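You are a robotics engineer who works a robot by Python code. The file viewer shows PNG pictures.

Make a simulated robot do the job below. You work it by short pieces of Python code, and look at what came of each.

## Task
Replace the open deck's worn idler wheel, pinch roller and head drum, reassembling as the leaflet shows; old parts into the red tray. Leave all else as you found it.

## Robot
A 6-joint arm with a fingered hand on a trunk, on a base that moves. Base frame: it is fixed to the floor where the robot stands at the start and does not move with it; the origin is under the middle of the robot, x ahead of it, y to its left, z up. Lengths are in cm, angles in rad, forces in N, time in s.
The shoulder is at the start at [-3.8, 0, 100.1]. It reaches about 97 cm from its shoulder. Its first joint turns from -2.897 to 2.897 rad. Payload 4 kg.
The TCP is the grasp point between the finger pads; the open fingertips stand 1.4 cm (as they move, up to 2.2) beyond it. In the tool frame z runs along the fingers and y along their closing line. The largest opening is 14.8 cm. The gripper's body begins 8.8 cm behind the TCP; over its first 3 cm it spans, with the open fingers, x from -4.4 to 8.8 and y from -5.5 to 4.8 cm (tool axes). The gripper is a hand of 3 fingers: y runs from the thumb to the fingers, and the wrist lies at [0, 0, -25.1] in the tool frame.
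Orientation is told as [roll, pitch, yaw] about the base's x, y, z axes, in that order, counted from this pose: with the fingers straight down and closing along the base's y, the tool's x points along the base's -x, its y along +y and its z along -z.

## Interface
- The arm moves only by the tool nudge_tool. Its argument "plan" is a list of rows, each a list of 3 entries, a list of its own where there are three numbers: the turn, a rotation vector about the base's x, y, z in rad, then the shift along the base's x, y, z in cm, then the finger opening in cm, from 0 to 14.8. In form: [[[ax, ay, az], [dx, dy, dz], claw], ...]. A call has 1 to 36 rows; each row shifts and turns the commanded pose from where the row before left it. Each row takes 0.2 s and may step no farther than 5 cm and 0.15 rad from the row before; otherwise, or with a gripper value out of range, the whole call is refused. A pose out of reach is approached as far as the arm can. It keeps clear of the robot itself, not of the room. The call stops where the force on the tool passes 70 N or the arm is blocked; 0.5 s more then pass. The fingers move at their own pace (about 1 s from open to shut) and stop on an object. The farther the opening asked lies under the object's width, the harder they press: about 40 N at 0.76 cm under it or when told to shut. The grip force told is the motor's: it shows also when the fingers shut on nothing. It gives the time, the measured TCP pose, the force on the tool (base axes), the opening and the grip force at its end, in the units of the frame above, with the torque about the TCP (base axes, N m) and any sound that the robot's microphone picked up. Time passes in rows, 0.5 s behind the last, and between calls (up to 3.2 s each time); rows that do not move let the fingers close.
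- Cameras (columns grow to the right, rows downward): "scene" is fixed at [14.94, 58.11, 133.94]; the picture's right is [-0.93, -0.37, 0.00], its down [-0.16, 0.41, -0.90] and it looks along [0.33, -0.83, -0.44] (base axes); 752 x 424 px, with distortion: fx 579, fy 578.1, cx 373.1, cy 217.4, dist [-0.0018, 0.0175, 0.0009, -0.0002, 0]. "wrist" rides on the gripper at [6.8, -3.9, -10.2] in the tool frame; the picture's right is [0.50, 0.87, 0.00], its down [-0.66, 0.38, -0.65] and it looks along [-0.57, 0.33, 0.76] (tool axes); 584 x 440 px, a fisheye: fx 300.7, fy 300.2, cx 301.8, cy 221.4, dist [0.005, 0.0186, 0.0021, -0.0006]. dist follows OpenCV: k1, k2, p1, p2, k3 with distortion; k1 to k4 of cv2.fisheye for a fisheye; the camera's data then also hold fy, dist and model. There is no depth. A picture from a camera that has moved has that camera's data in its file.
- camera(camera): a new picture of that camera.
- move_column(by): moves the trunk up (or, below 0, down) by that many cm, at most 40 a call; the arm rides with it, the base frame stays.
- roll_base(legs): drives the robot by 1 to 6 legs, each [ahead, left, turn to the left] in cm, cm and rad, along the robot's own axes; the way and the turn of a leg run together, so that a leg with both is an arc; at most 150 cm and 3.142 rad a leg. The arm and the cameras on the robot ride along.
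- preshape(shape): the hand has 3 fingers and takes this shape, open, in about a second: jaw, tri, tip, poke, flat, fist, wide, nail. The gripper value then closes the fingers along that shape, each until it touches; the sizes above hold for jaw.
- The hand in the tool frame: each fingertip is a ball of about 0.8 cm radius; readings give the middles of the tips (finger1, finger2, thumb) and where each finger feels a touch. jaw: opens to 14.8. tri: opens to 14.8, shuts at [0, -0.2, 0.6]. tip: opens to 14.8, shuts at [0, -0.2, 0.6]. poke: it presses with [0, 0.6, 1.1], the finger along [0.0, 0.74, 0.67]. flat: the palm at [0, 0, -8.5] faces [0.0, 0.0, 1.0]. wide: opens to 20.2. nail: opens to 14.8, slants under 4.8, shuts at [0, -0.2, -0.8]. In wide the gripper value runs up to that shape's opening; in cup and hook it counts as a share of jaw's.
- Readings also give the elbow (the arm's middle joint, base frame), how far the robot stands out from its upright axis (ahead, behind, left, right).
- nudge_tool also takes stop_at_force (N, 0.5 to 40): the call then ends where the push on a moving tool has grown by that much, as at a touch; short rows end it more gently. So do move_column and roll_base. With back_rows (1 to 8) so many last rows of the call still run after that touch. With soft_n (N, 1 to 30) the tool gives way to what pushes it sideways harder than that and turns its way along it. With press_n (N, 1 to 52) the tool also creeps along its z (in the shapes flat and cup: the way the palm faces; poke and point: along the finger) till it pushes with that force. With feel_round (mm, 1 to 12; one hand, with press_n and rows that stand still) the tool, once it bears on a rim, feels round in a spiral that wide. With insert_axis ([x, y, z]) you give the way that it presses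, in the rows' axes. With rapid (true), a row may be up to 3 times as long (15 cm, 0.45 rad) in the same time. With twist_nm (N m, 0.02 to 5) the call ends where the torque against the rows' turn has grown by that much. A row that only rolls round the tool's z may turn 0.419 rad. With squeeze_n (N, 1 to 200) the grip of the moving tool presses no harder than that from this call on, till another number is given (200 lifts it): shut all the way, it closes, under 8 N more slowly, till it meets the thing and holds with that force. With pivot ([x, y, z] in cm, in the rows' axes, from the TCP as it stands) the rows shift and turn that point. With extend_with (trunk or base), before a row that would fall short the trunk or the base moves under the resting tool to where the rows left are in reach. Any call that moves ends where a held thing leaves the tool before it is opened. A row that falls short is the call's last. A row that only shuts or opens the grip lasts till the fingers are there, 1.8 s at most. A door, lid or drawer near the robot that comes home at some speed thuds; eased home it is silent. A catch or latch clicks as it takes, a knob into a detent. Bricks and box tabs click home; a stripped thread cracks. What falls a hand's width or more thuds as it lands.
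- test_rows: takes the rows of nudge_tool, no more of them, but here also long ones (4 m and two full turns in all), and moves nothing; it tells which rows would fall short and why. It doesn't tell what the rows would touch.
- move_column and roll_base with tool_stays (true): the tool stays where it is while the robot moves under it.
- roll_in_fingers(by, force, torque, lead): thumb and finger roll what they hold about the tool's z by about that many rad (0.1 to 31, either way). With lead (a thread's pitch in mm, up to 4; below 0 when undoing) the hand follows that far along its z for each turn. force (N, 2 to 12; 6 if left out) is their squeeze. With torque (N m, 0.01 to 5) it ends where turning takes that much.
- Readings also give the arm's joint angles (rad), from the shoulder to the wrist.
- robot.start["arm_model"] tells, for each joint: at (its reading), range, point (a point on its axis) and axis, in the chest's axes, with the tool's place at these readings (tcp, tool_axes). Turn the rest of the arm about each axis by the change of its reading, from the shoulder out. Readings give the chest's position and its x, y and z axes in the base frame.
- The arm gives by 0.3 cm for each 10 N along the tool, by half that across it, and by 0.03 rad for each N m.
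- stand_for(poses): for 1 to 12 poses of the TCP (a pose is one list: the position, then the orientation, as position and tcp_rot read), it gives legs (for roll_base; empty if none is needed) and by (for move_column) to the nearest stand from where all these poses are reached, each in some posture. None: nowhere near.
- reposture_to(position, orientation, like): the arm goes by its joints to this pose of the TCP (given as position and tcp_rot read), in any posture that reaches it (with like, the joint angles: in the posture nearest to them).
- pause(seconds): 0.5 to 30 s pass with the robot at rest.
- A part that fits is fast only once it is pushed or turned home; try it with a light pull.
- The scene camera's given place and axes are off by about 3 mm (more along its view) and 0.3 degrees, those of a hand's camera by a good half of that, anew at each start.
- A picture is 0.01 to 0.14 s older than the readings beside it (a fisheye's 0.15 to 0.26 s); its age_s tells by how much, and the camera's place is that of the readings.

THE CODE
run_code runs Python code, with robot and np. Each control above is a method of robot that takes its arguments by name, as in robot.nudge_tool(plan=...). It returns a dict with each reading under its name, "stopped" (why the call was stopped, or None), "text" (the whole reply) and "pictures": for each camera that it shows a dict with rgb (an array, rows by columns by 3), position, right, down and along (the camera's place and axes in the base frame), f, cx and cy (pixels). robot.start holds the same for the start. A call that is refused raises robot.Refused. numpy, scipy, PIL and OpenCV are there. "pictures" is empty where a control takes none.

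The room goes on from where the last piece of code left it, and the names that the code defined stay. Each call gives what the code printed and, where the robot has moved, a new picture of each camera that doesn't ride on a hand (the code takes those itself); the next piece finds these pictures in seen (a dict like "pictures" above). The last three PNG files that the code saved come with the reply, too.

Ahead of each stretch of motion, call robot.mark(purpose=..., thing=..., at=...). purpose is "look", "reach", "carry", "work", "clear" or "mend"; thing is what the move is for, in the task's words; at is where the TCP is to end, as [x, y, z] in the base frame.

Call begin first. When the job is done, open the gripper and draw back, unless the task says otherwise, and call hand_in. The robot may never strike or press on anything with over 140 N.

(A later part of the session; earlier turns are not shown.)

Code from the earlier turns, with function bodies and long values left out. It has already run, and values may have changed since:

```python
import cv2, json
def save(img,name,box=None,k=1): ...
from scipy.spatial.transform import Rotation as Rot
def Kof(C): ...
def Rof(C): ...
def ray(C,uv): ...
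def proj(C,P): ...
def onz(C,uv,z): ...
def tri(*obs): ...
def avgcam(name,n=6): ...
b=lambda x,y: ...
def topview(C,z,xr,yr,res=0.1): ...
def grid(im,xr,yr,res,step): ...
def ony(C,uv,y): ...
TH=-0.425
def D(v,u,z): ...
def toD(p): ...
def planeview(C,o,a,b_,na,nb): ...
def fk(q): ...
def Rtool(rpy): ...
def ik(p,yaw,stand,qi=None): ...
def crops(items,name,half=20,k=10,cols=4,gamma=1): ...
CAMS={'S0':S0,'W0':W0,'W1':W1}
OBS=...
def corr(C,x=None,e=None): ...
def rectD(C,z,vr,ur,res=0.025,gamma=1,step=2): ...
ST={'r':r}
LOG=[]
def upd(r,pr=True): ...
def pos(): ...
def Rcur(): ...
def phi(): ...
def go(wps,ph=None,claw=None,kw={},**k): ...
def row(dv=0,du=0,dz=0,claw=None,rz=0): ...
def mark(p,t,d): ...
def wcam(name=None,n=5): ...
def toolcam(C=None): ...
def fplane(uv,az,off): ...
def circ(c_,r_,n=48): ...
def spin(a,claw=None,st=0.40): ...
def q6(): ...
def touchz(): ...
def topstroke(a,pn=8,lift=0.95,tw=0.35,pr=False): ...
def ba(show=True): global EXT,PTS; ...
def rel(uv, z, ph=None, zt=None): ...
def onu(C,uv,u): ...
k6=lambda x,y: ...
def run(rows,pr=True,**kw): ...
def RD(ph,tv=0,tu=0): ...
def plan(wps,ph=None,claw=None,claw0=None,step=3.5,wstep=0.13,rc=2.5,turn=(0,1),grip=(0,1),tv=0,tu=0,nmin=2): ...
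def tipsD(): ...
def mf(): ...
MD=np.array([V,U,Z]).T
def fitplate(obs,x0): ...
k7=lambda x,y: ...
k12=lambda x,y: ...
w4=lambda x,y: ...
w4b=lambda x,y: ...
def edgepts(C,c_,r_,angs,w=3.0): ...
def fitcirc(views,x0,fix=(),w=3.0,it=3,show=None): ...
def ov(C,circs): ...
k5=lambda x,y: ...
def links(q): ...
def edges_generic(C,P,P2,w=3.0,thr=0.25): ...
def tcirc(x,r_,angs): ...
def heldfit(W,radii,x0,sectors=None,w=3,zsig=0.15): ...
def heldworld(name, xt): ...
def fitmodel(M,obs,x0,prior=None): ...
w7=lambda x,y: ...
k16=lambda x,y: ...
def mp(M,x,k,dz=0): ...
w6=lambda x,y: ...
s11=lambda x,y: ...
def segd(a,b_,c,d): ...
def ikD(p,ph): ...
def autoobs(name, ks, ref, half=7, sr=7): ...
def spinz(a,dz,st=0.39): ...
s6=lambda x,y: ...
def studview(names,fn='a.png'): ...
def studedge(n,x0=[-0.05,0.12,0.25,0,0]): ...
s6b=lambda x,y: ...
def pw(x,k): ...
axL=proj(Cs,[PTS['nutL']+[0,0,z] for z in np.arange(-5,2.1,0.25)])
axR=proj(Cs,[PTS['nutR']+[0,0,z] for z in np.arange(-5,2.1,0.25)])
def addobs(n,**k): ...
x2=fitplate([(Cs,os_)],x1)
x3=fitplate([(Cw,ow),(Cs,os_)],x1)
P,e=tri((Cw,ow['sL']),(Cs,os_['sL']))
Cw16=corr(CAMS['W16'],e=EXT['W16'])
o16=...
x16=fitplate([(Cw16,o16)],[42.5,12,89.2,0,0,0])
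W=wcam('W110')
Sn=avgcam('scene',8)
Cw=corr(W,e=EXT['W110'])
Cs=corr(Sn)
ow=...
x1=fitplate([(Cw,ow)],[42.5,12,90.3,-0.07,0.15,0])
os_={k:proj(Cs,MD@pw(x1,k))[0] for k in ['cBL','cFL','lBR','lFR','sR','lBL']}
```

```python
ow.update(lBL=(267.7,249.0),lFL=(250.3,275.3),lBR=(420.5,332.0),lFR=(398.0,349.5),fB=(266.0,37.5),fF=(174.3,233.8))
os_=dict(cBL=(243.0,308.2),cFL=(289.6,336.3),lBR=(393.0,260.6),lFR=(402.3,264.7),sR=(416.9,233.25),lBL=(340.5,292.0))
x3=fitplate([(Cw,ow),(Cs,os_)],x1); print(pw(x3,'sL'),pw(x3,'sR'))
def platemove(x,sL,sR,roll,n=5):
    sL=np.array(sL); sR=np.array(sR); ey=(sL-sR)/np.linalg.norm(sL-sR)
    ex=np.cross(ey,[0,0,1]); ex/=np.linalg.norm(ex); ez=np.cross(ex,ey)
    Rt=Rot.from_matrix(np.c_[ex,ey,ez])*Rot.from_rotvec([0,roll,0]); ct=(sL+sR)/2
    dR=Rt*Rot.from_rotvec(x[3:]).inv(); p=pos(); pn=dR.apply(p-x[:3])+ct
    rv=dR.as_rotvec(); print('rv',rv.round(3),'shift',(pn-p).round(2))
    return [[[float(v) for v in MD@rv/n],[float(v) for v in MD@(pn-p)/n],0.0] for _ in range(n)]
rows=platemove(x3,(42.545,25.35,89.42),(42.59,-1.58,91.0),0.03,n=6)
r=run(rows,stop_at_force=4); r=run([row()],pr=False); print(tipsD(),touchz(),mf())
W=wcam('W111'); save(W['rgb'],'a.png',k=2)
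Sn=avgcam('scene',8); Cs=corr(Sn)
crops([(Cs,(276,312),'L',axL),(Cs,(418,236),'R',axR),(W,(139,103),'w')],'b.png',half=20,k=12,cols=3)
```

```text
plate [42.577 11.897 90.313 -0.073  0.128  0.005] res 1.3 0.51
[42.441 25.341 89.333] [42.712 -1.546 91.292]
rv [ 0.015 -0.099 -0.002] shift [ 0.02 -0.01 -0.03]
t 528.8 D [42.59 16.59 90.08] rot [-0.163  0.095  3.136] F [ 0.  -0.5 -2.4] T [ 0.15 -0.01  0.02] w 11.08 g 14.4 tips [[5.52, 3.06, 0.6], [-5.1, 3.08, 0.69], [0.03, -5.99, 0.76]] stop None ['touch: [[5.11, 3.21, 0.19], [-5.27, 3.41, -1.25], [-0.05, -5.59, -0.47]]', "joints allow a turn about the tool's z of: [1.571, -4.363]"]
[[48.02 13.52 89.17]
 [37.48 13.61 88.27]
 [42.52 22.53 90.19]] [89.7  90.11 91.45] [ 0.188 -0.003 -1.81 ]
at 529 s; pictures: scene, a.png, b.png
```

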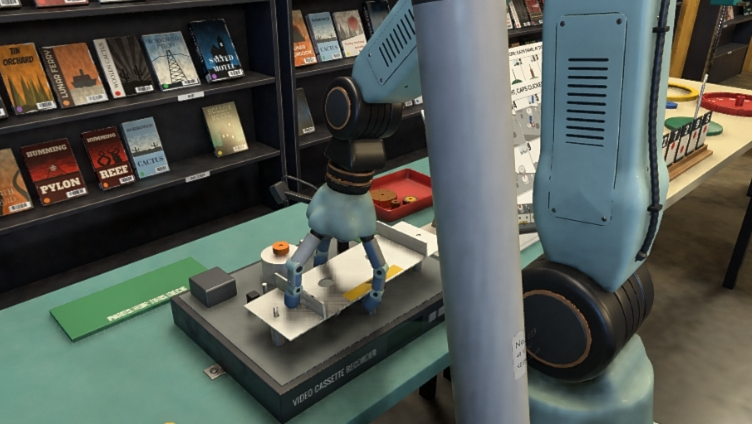

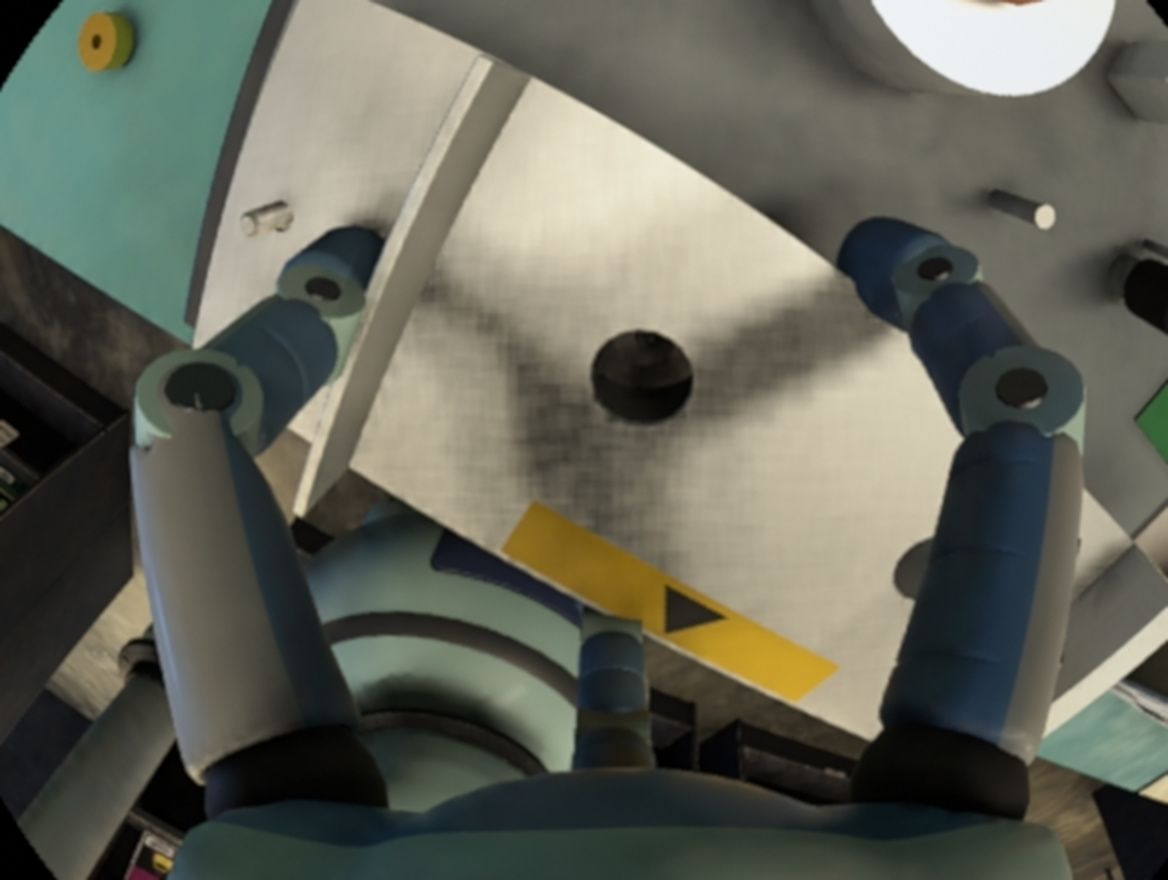

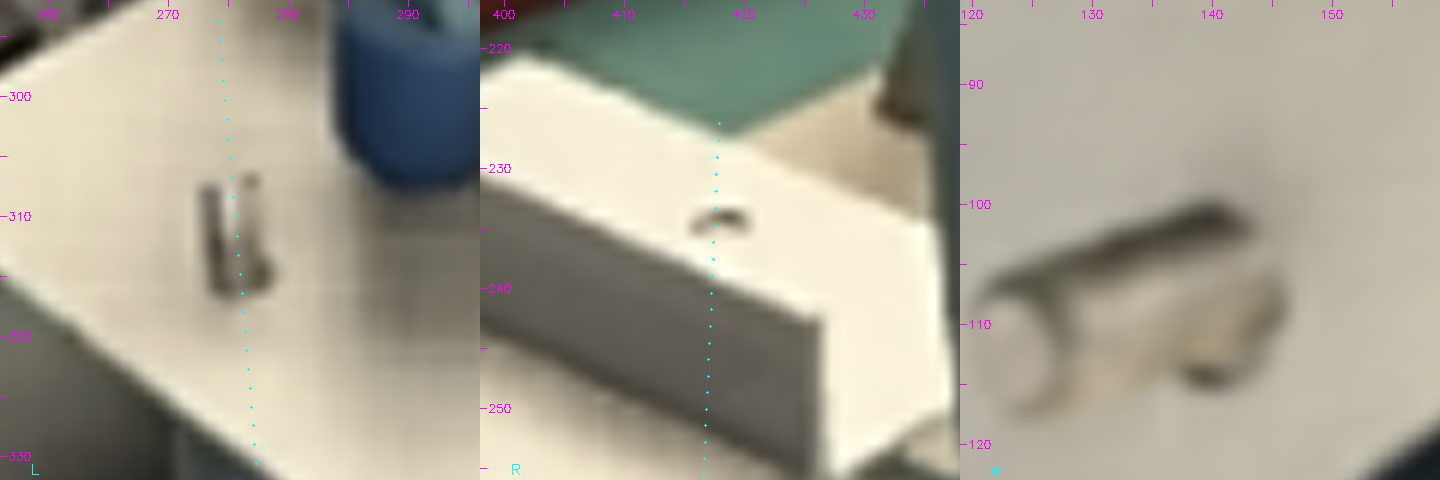

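```python
def track(Wn,Wo,uv,half=8,sr=6):
    up=4; g=np.arange(-half,half+.01,1/up); X,Y=np.meshgrid(uv[0]+g,uv[1]+g)
    T=cv2.remap(Wo['rgb'],X.astype('f'),Y.astype('f'),cv2.INTER_CUBIC,borderMode=cv2.BORDER_REPLICATE)
    g2=np.arange(-half-sr,half+sr+.01,1/up); X2,Y2=np.meshgrid(uv[0]+g2,uv[1]+g2)
    I=cv2.remap(Wn['rgb'],X2.astype('f'),Y2.astype('f'),cv2.INTER_CUBIC,borderMode=cv2.BORDER_REPLICATE)
    m=cv2.matchTemplate(I,T,cv2.TM_CCOEFF_NORMED); j=np.unravel_index(m.argmax(),m.shape)
    return (uv[0]-sr+j[1]/up,uv[1]-sr+j[0]/up),float(m.max())
ow2={}
for k in ['lBL','lFL','lBR','lFR','fB','fF','hL']:
    p,q=track(W,CAMS['W110'],ow[k],half=28 if k=='hL' else 7); print(k,np.round(p,1),round(q,2),end='; ')
    if q>0.85: ow2[k]=p
ow2['sL']=(140.2,107.5)
OBS['W111']=autoobs('W111',['pinR','pcb','nutA'],'W109'); OBS['W111']['nutL']=(123.8,112.5)
ba(False); Cw=corr(W,e=EXT['W111']); Cs=corr(Sn)
x1=fitplate([(Cw,ow2)],x3); print(pw(x1,'sL'),pw(x1,'sR'))
os_={k:proj(Cs,MD@pw(x1,k))[0] for k in ['cBL','cFL','lBR','lFR','sR','cBR']}
crops([(Cs,os_[k],'s'+k,[os_[k]]) for k in os_],'b.png',half=8,k=16,cols=6)
for z in (90.9,91.0,91.1,91.2): print(z,toD(onz(Cs,(418.0+0.15,234.8),z)))
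```

```text
lBL [267.2 249.5] 0.9; lFL [250.6 275.3] 0.82; lBR [419.8 333. ] 0.99; lFR [397.8 350.5] 0.99; fB [265.2  38. ] 1.0; fF [174.3 233.3] 0.99; hL [321.  188.8] 0.95; W111 pinR [522.7 107.7] 1.0; W111 pcb [567.5 209.6] 1.0; W111 nutA [47.8 20.5] 0.99; 
plate [42.427 11.873 90.254 -0.071  0.033 -0.001] res 1.0 0.51
[42.43  25.319 89.296] [42.423 -1.573 91.211]
90.9 [42.794 -1.975 90.9  ]
91.0 [42.671 -1.833 91.   ]
91.1 [42.548 -1.692 91.1  ]
91.2 [42.425 -1.55  91.2  ]
at 529 s; pictures: b.png
```

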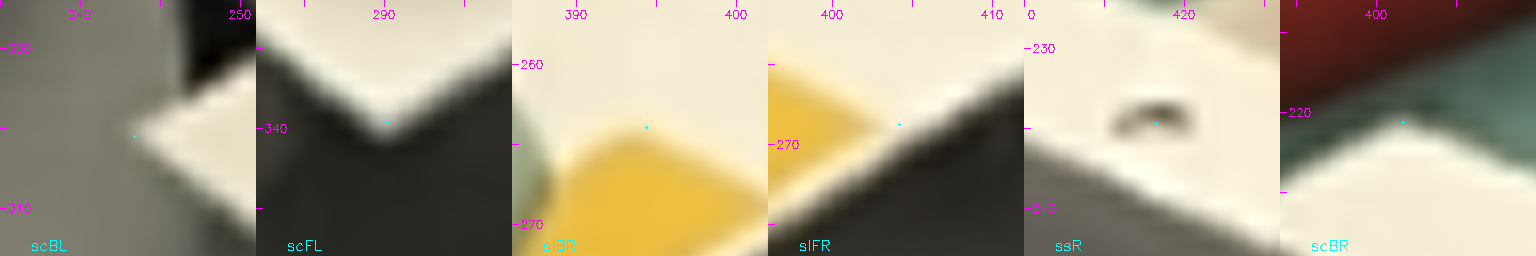

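```python
def pivrows(p0,rv,n,t=(0,0,0),start=None):
    p=pos() if start is None else start; dR=Rot.from_rotvec(rv); pn=dR.apply(p-np.array(p0))+p0+np.array(t)
    return [[[float(v) for v in MD@np.array(rv)/n],[float(v) for v in MD@(pn-p)/n],0.0] for _ in range(n)]
pL=np.array([42.545,25.35,89.2])
rows=pivrows(pL,[0.004,0,0.002],2,t=(0.075,0,0))+pivrows(pL,[0.032,0,0],8)
r=run(rows,stop_at_force=3); r=run([row()],pr=False); print(tipsD(),touchz(),mf())
W=wcam('W112'); 
Sn=avgcam('scene',8); Cs=corr(Sn)
crops([(Cs,(276,312),'L',axL),(Cs,(418,236),'R',axR),(W,(139,103),'w')],'b.png',half=20,k=12,cols=3)
```

```text
t 532.0 D [42.7  16.55 89.6 ] rot [-0.198  0.094  3.135] F [ 0.5 -0.3 -1.4] T [0.16 0.01 0.  ] w 11.04 g 13.9 tips [[5.36, 3.02, 0.82], [-5.04, 2.95, 0.67], [0.03, -5.99, 0.76]] stop None ['touch: [[5.12, 3.09, 0.2], [-5.24, 3.32, -1.22], [0.0, -5.59, -0.42]]', "joints allow a turn about the tool's z of: [1.571, -4.363]"]
[[48.16 13.73 88.73]
 [37.71 13.92 87.86]
 [42.74 22.59 90.05]] [89.26 89.58 91.01] [-0.219 -0.341 -1.28 ]
at 533 s; pictures: scene, b.png
```

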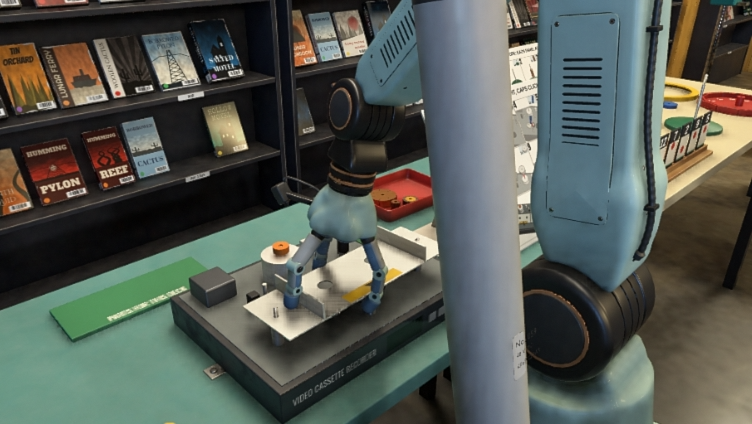

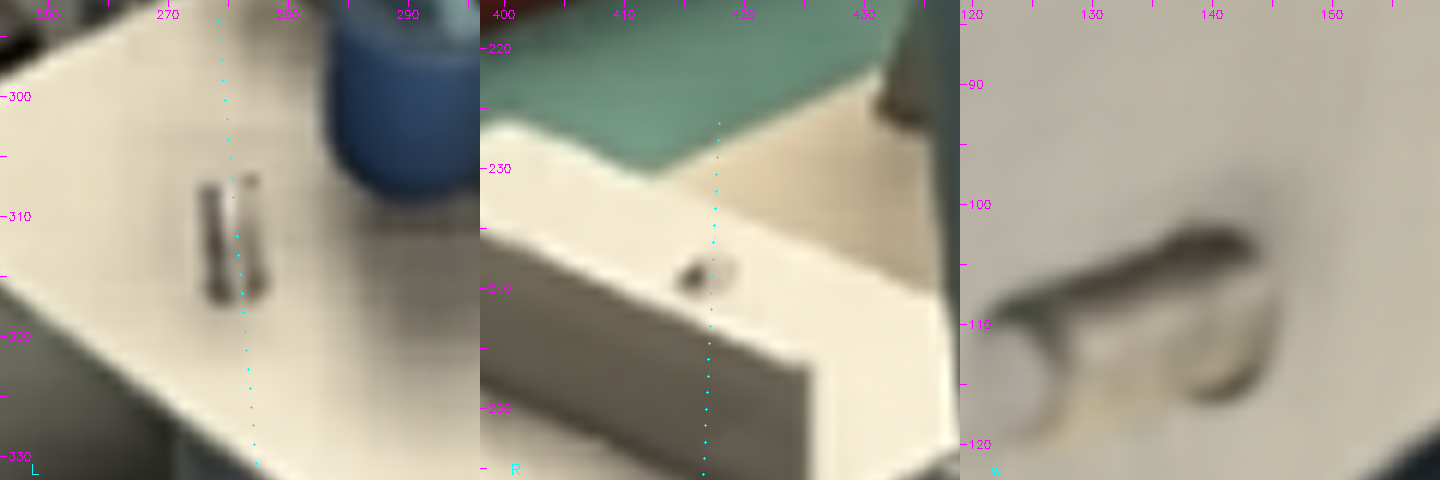

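```python
rows=pivrows(pL,[0.05,-0.012,0],9,t=(-0.02,0,0.03))
r=run(rows,stop_at_force=3); r=run([row()],pr=False); print(tipsD(),touchz(),mf())
W=wcam('W113'); save(W['rgb'],'a.png',k=2)
Sn=avgcam('scene',8); Cs=corr(Sn)
crops([(Cs,(276,312),'L',axL),(Cs,(418,240),'R',axR),(CAMS['S0'],(418,240),'R0',axR)],'b.png',half=20,k=12,cols=3)
```

```text
t 535.0 D [42.57 16.53 89.34] rot [-0.242  0.108  3.129] F [-0.2  0.8 -0.3] T [ 0.06 -0.02  0.  ] w 11.07 g 14.3 tips [[5.4, 2.88, 0.83], [-5.12, 2.75, 0.67], [0.03, -5.99, 0.76]] stop stopped in row 9: the force on the tool changed by as much as was asked; the commanded pose now lies on the row's line, as far along as the tool got ['touch: [[5.03, 3.03, 0.25], [-5.29, 3.34, -1.46], [-0.04, -5.58, -0.67]]', "joints allow a turn about the tool's z of: [1.745, -4.189]", "stopped in row 9: the force on the tool changed by as much as was asked; the commanded pose now lies on the row's line, as far along as the tool got"]
[[48.07 13.84 88.43]
 [37.59 14.06 87.49]
 [42.6  22.51 90.04]] [89.01 89.36 91.28] [ 0.025  0.406 -0.74 ]
at 536 s; pictures: scene, a.png, b.png
```

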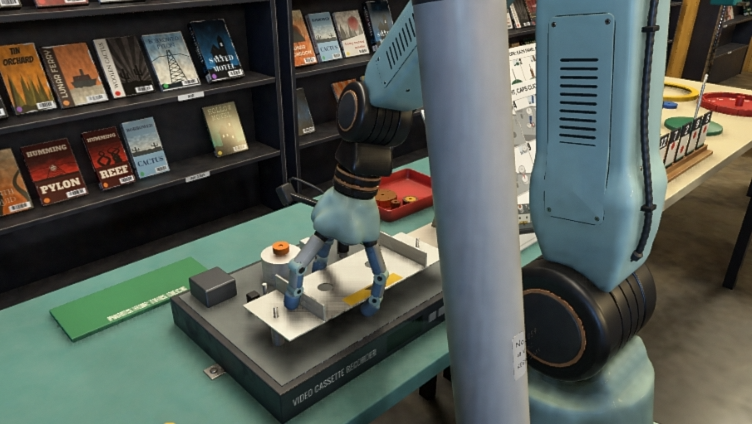

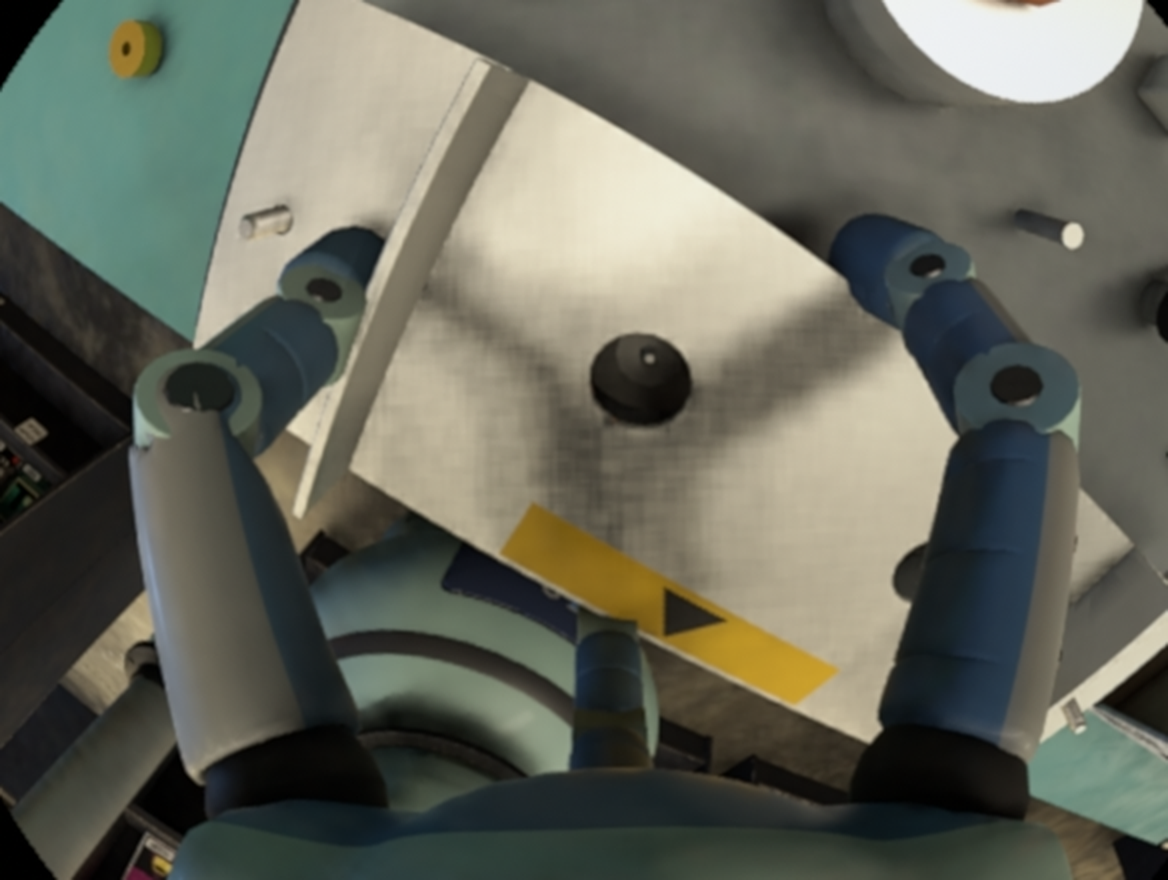

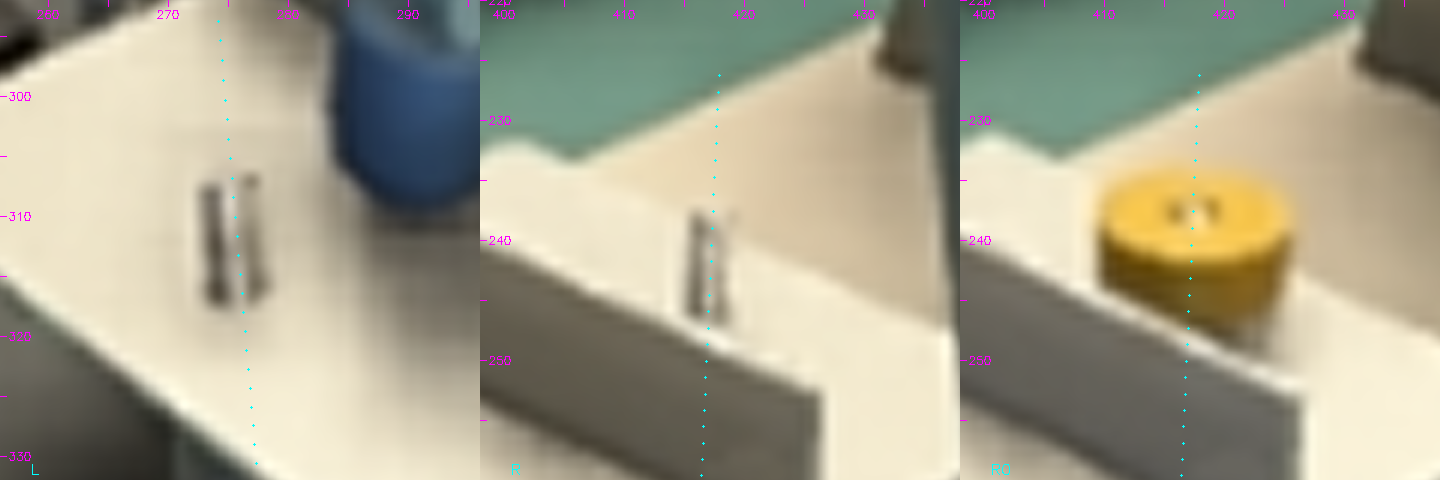

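```python
mark('clear','carriage plate',(42.55,16.5,94))
r=run([row(claw=13.2)]); print(tipsD(),r.get('touch'))
r=run([row(dz=0.5),row(dz=0.9),row(dz=1.3)],stop_at_force=3); print(tipsD())
if not r['stopped']:
    mark('reach','yellow nut',(41.9,41.7,81.55))
    c=ST['cmd']
    r=go([(c[0],c[1],95),(41.9,41.7,93.5),(41.9,41.7,83.8)],ph=-3.1,claw=3.5,step=3.2,rc=3,turn=(0.05,0.5),grip=(0.1,0.6))
    r=run([row()],pr=False)
W=wcam('W114'); save(W['rgb'],'a.png',k=2)
x,o=heldfit(W,[1.28,0.31],[0,0,2.4,0,0],w=6); print(toD(Rtool(r['tcp_rot'])@x[:3]),pos(),ST['cmd'])
crops([(W,(304,176),'',o)],'b.png',half=40,k=10,cols=1)
Sn=avgcam('scene',6); CAMS['S19']=Sn; save(Sn['rgb'],'c.png',box=(230,190,450,360),k=5)
```

```text
t 537.0 D [42.64 16.61 89.21] rot [-0.244  0.108  3.129] F [ 0.2 -0.4  0.1] T [ 0.02  0.01 -0.04] w 13.35 g 0.0 tips [[6.41, 3.64, 0.59], [-6.44, 3.75, 0.67], [-0.02, -7.5, 0.62]] stop None ['mean force: [-0.15, -0.05, 0.15]', "joints allow a turn about the tool's z of: [1.745, -4.189]"]
[[49.12 13.14 88.46]
 [36.36 13.21 86.97]
 [42.58 24.04 90.41]] None
t 538.5 D [42.5  16.5  92.02] rot [-0.244  0.108  3.129] F [ 0.5 -0.4  0.1] T [-0.03  0.01  0.04] w 13.24 g 0.0 tips [[6.41, 3.64, 0.59], [-6.41, 3.73, 0.56], [-0.02, -7.5, 0.62]] stop None ["joints allow a turn about the tool's z of: [1.571, -4.189]"]
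[[48.98 13.03 91.27]
 [36.24 13.09 89.89]
 [42.44 23.93 93.22]]
t 541.6 D [41.76 41.77 83.74] rot [-0.005 -0.001  3.181] F [-0.3 -0.3 -0.2] T [-0.01 -0.04  0.02] w 3.38 g 0.0 tips [[2.14, 1.28, 0.55], [-2.24, 1.29, 0.55], [0.04, -2.5, 0.54]] stop None ["joints allow a turn about the tool's z of: [0.524, -5.411]"]
held [ 0.145  0.13   2.504 -0.005  0.002] med 0.11 144
[ 0.147 -0.111 -2.505] [41.769 41.779 83.71 ] [41.842 41.732 83.766]
at 542 s; pictures: scene, a.png, b.png, c.png
```

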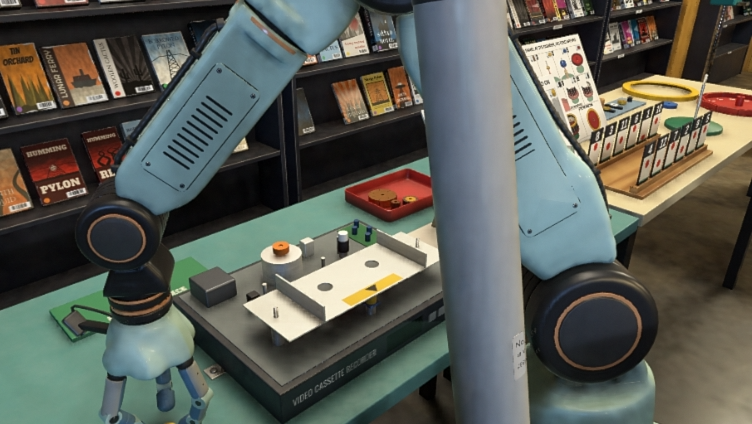

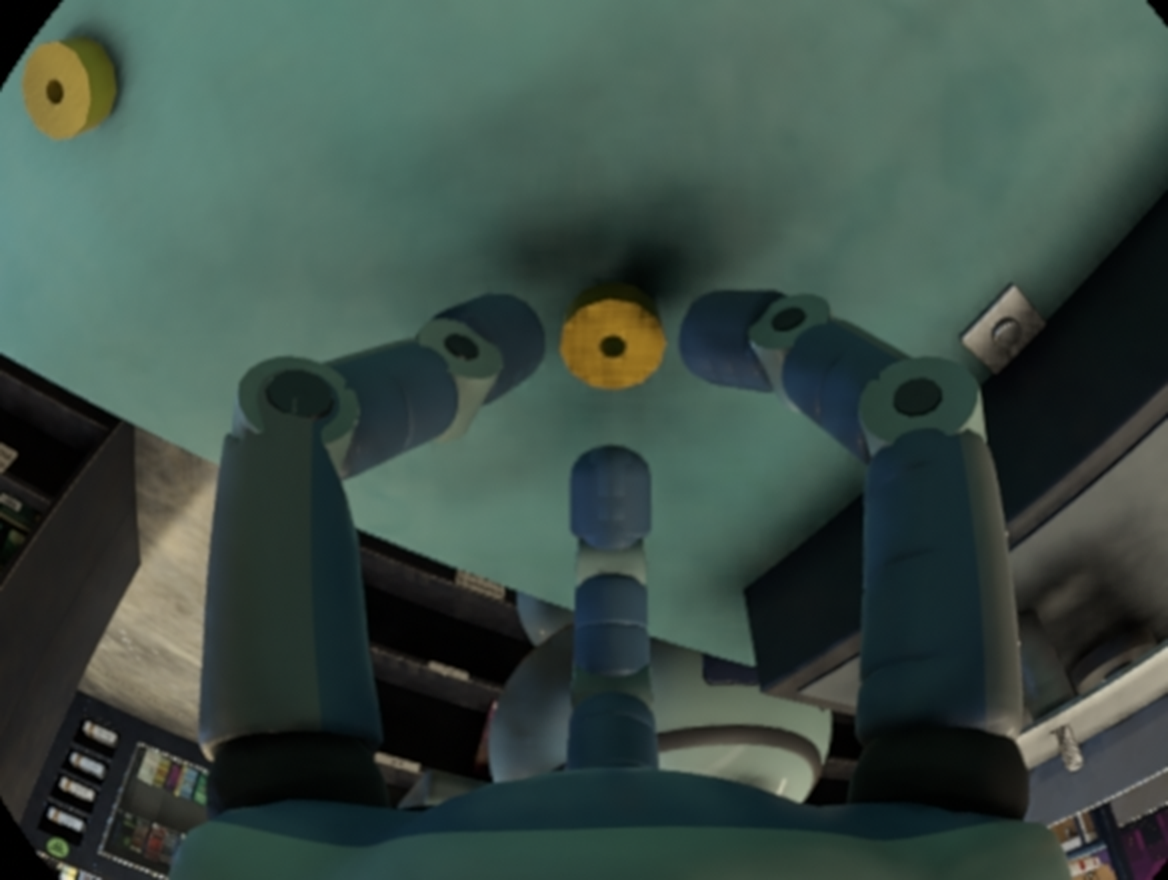

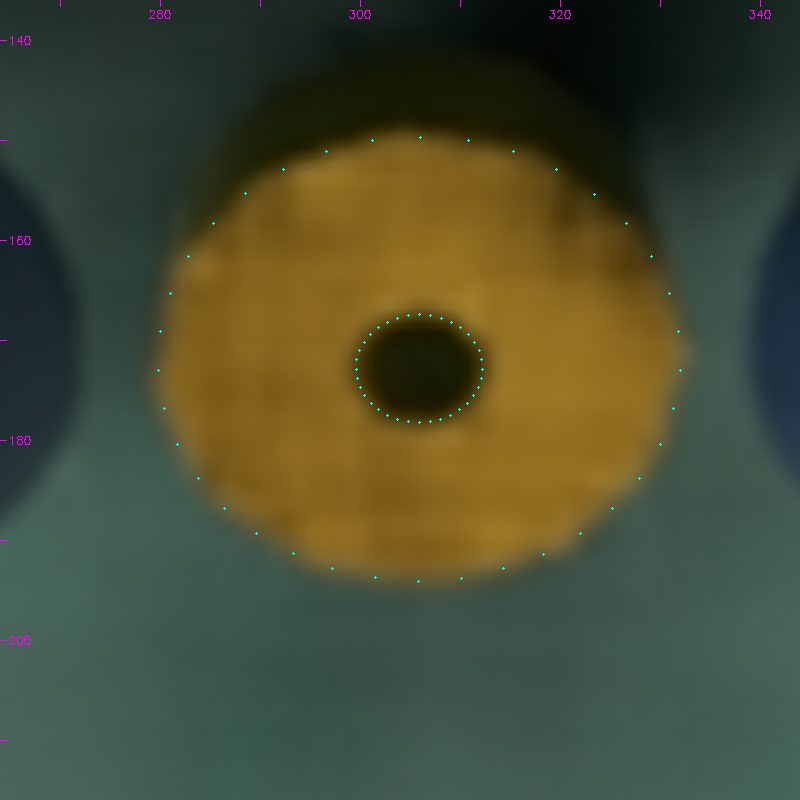

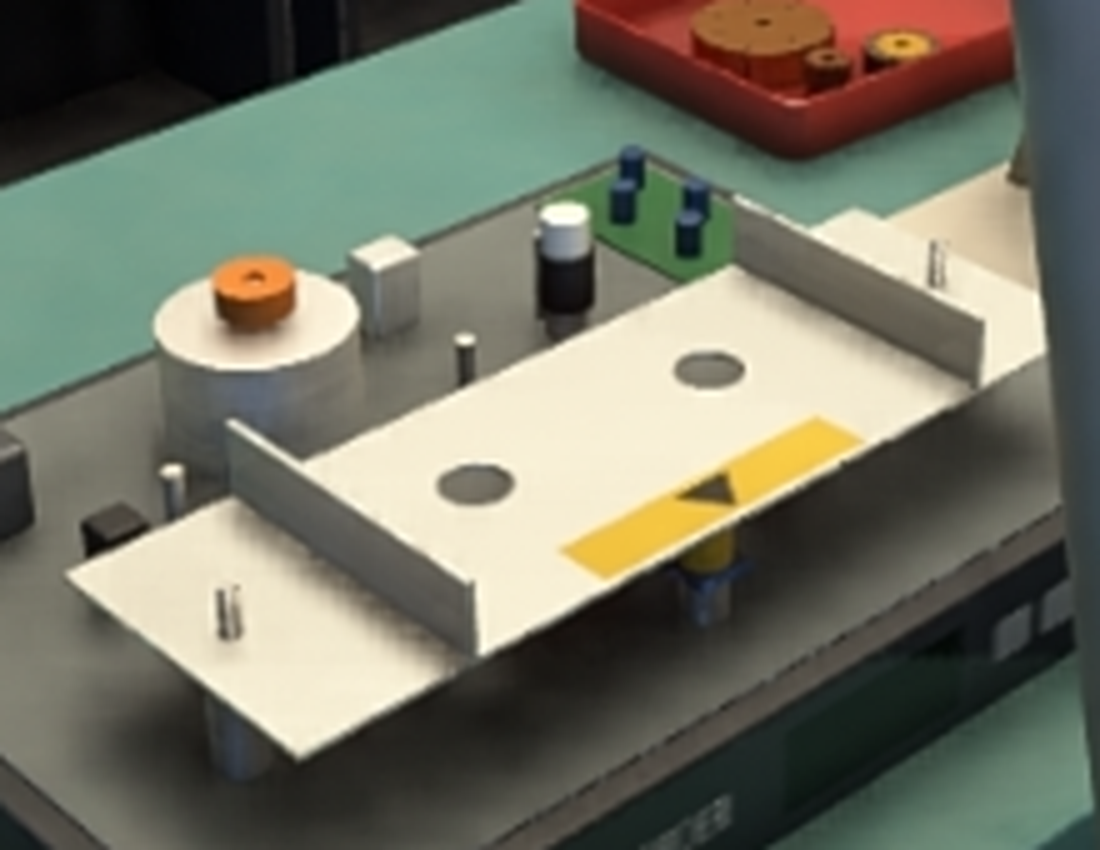

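```python
print('nutB',toD(onz(corr(W),b(55,92),81.25)))
r=run([row(0.13,-0.04,-0.9),row(dz=-0.7),row(dz=-0.4),row(dz=-0.2),row(dz=-0.1)],stop_at_force=3)
rows=[row(claw=0),row(claw=0)] if not (r['stopped'] or r.get('touch')) else [row(dz=0.05),row(claw=0),row(claw=0)]
r=run(rows,squeeze_n=10); print(tipsD(),touchz(),mf())
W=wcam('W115'); x,o=heldfit(W,[1.28,0.31],[0,0.1,0.22,0,0])
if r['grip_width']>1.6 and r['grasp_force']>5:
    mark('carry','yellow nut',(42.55,25.37,91.1))
    c=ST['cmd']
    r=go([(c[0],c[1],93.8),(42.55,25.45,94),(42.55,25.45,92.75)],ph=-3.1,step=3.0,rc=3)
    r=run([row()],pr=False); print(q6())
    W=wcam('W116'); save(W['rgb'],'a.png',k=2)
    x116,o=heldfit(W,[1.28,0.31],[0,0.1,0.25,0,0])
    Sn=avgcam('scene',8); Cs=corr(Sn)
    crops([(Cs,(275,298),'L',axL),(W,(304,185),'w',o)],'b.png',half=36,k=10,cols=2)
```

```text
nutB [41.621 58.024 81.25 ]
t 543.9 D [42.09 41.63 81.49] rot [-0.005  0.     3.181] F [-0.4 -0.7  0.2] T [ 0.01 -0.   -0.01] w 3.41 g 0.1 tips [[2.14, 1.28, 0.55], [-2.24, 1.29, 0.55], [0.04, -2.5, 0.54]] stop stopped in row 5: the force on the tool changed by as much as was asked; the commanded pose now lies on the row's line, as far along as the tool got ['touch: [[2.01, 1.45, 1.44], -, -]', "joints allow a turn about the tool's z of: [0.524, -5.411]", "stopped in row 5: the force on the tool changed by as much as was asked; the commanded pose now lies on the row's line, as far along as the tool got"]
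t 545.7 D [42.09 41.61 81.53] rot [-0.005 -0.001  3.181] F [0.4 0.2 0.2] T [ 0.04  0.01 -0.04] w 2.01 g 6.8 tips [[1.51, 0.87, 0.62], [-1.55, 0.97, 0.65], [0.05, -1.8, 0.62]] stop None ['mean force: [0.07, -0.24, 0.11]', 'touch: [[1.09, 0.55, 0.57], [-1.16, 0.53, 0.63], [-0.01, -1.24, 0.6]]', "joints allow a turn about the tool's z of: [0.524, -5.411]"]
[[43.63 40.81 80.9 ]
 [40.57 40.59 80.88]
 [42.06 43.42 80.92]] [80.96 80.9  80.94] [ 0.163 -0.19   0.11 ]
held [-0.092  0.098  0.24  -0.016  0.003] med 0.2 130
t 548.6 D [42.67 25.29 92.8 ] rot [0.001 0.001 3.19 ] F [-0.5 -0.  -0.1] T [ 0.02 -0.    0.  ] w 2.1 g 6.8 tips [[1.54, 0.79, 0.5], [-1.47, 0.9, 0.54], [0.05, -1.8, 0.62]] stop None ['touch: [[1.1, 0.47, 0.56], [-1.14, 0.56, 0.53], [-0.03, -1.32, 0.56]]', "joints allow a turn about the tool's z of: [0.873, -5.061]"]
2.094
held [-0.13   0.056  0.338 -0.048  0.017] med 0.19 133
at 549 s; pictures: scene, a.png, b.png
```

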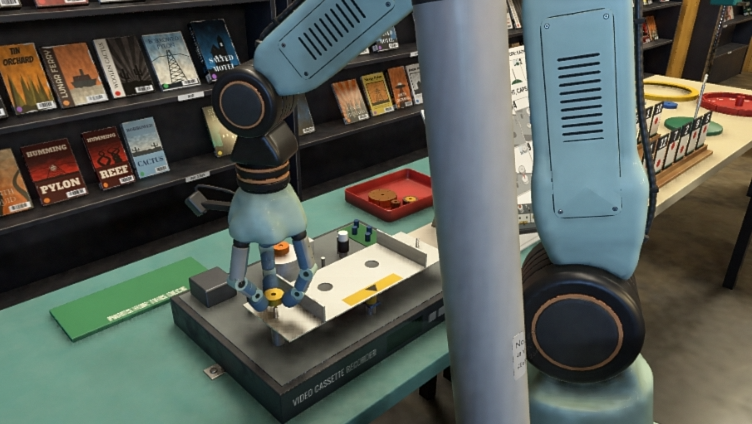

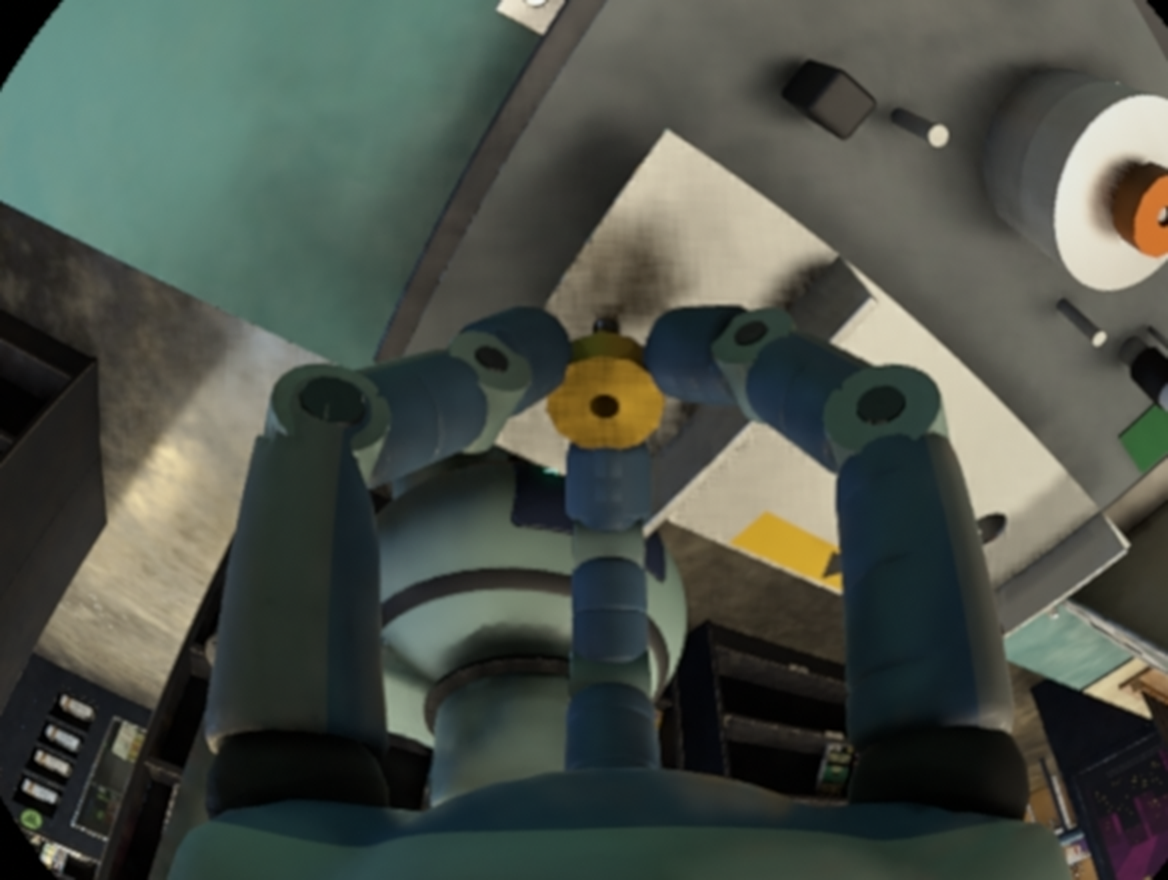

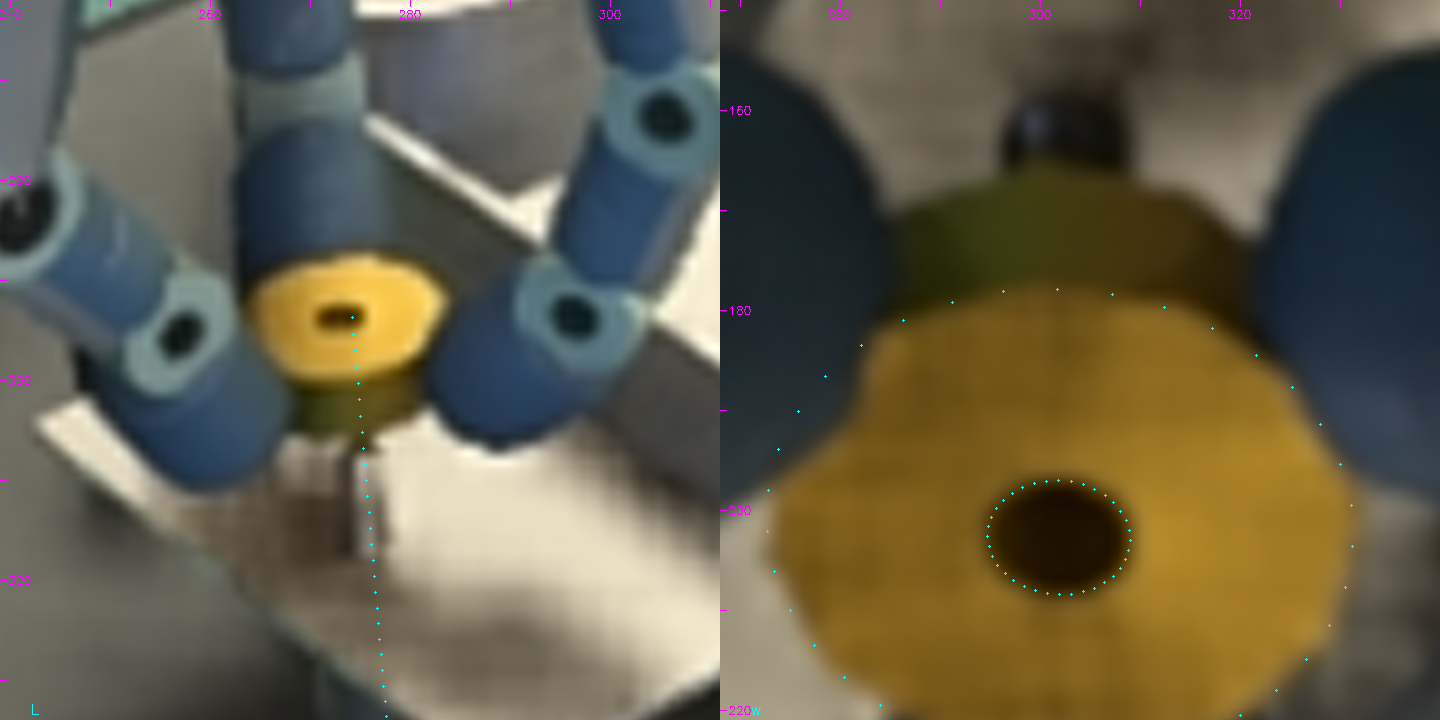

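```python
OBS['W116']={'pinL':b(938,135),'pinR':b(1098,338),'pcb':b(1119,439)}
OBS['W116'].update(autoobs('W116',['pinL'],'W86'))
ba(False); Cw=corr(W,e=EXT['W116']); Cs=corr(Sn)
P,e=tri((Cw,(301.9,202.8)),(Cs,(273.1+0.2,293.7))); print('nut',toD(P),e,heldworld('W116',x116[:3]),toD(PTS['nutL']),heldworld('W116',[0,0,0]))
print('hole',toD(onz(Cw,(302.7,163.8),89.2)), 'stud top in scene',proj(Cs,PTS['nutL']))
Rt=Rot.from_rotvec([x116[3],x116[4],0]).apply([0,0,1.35]); print('bottom',heldworld('W116',x116[:3]+Rt))
```

```text
W116 pinL [469.3  67.2] 0.97; 
nut [42.536 25.482 92.653] [array([-0.2, -0.3]), array([ 0.1, -0.1])] [42.488 25.442 92.593] [42.539 25.376 90.6  ] [42.616 25.505 92.929]
hole [42.51  25.396 89.2  ] stud top in scene [[275.227 306.728]]
bottom [42.507 25.373 91.244]
at 549 s; pictures: none, as the robot has not moved
```

```python
r=run([row(0.03,-0.06,-0.35),row(dz=-0.25),row(dz=-0.2),row(dz=-0.3),row(dz=-0.3),row(dz=-0.25),row(dz=-0.2),row(dz=-0.15),row(dz=-0.15)],stop_at_force=3)
print(tipsD(),ST['cmd'])
W=wcam('W117'); x117,o=heldfit(W,[1.28,0.31],[-0.1,0.1,0.3,0,0]); studedge('W117')
Sn=avgcam('scene',8); Cs=corr(Sn)
o1=np.vstack([axL,ov(Cs,[(42.54,25.376,90.9,1.28)])])
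crops([(Cs,(275,305),'L',o1),(W,(304,195),'w')],'b.png',half=32,k=11,cols=2)
for l in LOG:
    if 60<l['t']<110: print(l['t'],toD(l['position']).round(2),round(l['tcp_rot'][2]-TH,2),l['ft_force'][2],l['ft_torque'][2],l['grip_width'],l['grasp_force'],l.get('touch'))
```

```text
t 551.2 D [42.68 25.29 91.05] rot [0.001 0.001 3.19 ] F [ 0.  -0.8 -2.1] T [ 0.02 -0.    0.  ] w 2.02 g 10.0 tips [[1.52, 0.79, 0.62], [-1.65, 0.88, 0.59], [0.05, -1.8, 0.62]] stop stopped in row 8: the force on the tool changed by as much as was asked; the commanded pose now lies on the row's line, as far along as the tool got ['touch: [[1.17, 0.5, 0.64], [-1.16, 0.53, 0.59], [-0.06, -1.18, 0.58]]', "joints allow a turn about the tool's z of: [0.873, -5.061]", "stopped in row 8: the force on the tool changed by as much as was asked; the commanded pose now lies on the row's line, as far along as the tool got"]
[[44.24 24.57 90.43]
 [41.08 24.33 90.46]
 [42.64 27.09 90.43]] [42.627 25.325 91.05 ]
held [-0.125  0.127  0.369 -0.016 -0.011] med 0.21 129
W117 [303.3 202.9] R [117 106  94  88  82  80  79  77  74  68  61  53  44  36  29  26  25  25  25  26] B [47 48 49 52 55 57 60 59 58 52 45 36 26 17  8  5  2  1  0  0]
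62.6 [42.53 25.5  92.4 ] 1.65 8.4 0.03 0.77 0.1 [[0.79, 0.61, 1.45], None, None]
66.2 [42.35 25.51 92.21] 2.53 3.3 -0.01 0.71 0.0 [[0.86, 0.63, 1.5], [-0.68, 0.78, 1.5], None]
67.1 [42.43 25.52 92.27] 2.53 6.5 -0.03 0.84 0.0 [[0.74, 0.6, 1.53], None, [0.32, -1.23, 1.46]]
70.4 [42.4  25.32 92.33] 1.65 9.6 -0.04 0.79 0.0 [[1.01, 0.31, 1.54], [-0.92, 0.28, 1.47], [0.07, -1.45, 1.5]]
71.6 [42.35 25.67 92.71] 1.05 -0.8 -0.02 3.36 0.0 None
72.8 [42.5  25.37 90.74] 1.05 -0.1 0.03 3.42 0.0 None
74.1 [42.54 25.38 90.73] 1.05 -0.4 0.01 1.87 10.2 [[1.01, 0.48, 0.59], [-1.15, 0.59, 0.56], [0.15, -1.3, 0.56]]
75.2 [42.47 25.32 90.68] 1.05 -0.5 0.03 1.88 14.0 [[1.0, 0.48, 0.62], [-1.1, 0.69, 0.64], [0.03, -1.21, 0.53]]
79.5 [42.51 25.28 92.67] 2.53 -0.1 -0.01 0.65 0.1 None
80.3 [42.54 25.2  92.46] 2.53 8.1 0.04 0.7 0.0 [[0.72, 0.68, 1.58], [-0.93, 0.5, 1.46], [0.06, -1.26, 1.52]]
83.7 [42.35 25.32 92.36] 1.64 7.7 -0.04 0.73 0.0 [[0.7, 0.7, 1.53], [-0.88, 0.61, 1.47], [0.36, -1.41, 1.54]]
87.2 [42.45 25.36 92.58] 2.53 0.3 0.01 0.89 0.1 None
87.8 [42.34 25.18 92.44] 2.53 8.3 -0.03 0.95 0.1 [[0.86, 0.49, 1.59], [-0.9, 0.54, 1.49], [0.16, -1.3, 1.46]]
91.5 [42.63 25.32 92.45] 1.65 6.9 -0.01 0.76 0.0 [[0.85, 0.59, 1.46], [-0.89, 0.59, 1.49], None]
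92.7 [42.36 25.34 93.04] 0.64 -0.5 -0.03 3.15 0.2 None
94.2 [42.62 25.22 90.94] 0.66 -0.1 0.0 3.16 0.1 None
95.5 [42.63 25.22 90.92] 0.66 0.1 -0.02 2.09 11.3 [[1.09, 0.59, 0.62], [-1.2, 0.63, 0.53], [-0.03, -1.18, 0.58]]
97.1 [42.62 25.3  91.14] 1.38 -1.1 -0.01 2.09 11.0 [[1.05, 0.46, 0.61], [-1.22, 0.59, 0.41], [-0.02, -1.19, 0.57]]
98.3 [42.61 25.44 92.93] 1.38 0.0 -0.01 2.09 11.5 [[1.04, 0.51, 0.59], [-1.24, 0.66, 0.46], [-0.06, -1.18, 0.56]]
102.1 [41.95 41.93 82.7 ] 0.0 0.1 0.0 2.06 14.2 [[1.07, 0.42, 0.5], [-1.3, 0.56, 0.48], [-0.06, -1.31, 0.56]]
103.6 [41.86 41.93 81.35] 0.0 0.7 0.01 2.12 15.8 [[1.2, 0.39, 0.56], [-1.2, 0.47, 0.5], [0.03, -1.31, 0.58]]
105.2 [42.11 41.81 81.81] 0.0 0.1 -0.04 3.39 0.0 None
at 551 s; pictures: scene, b.png
```

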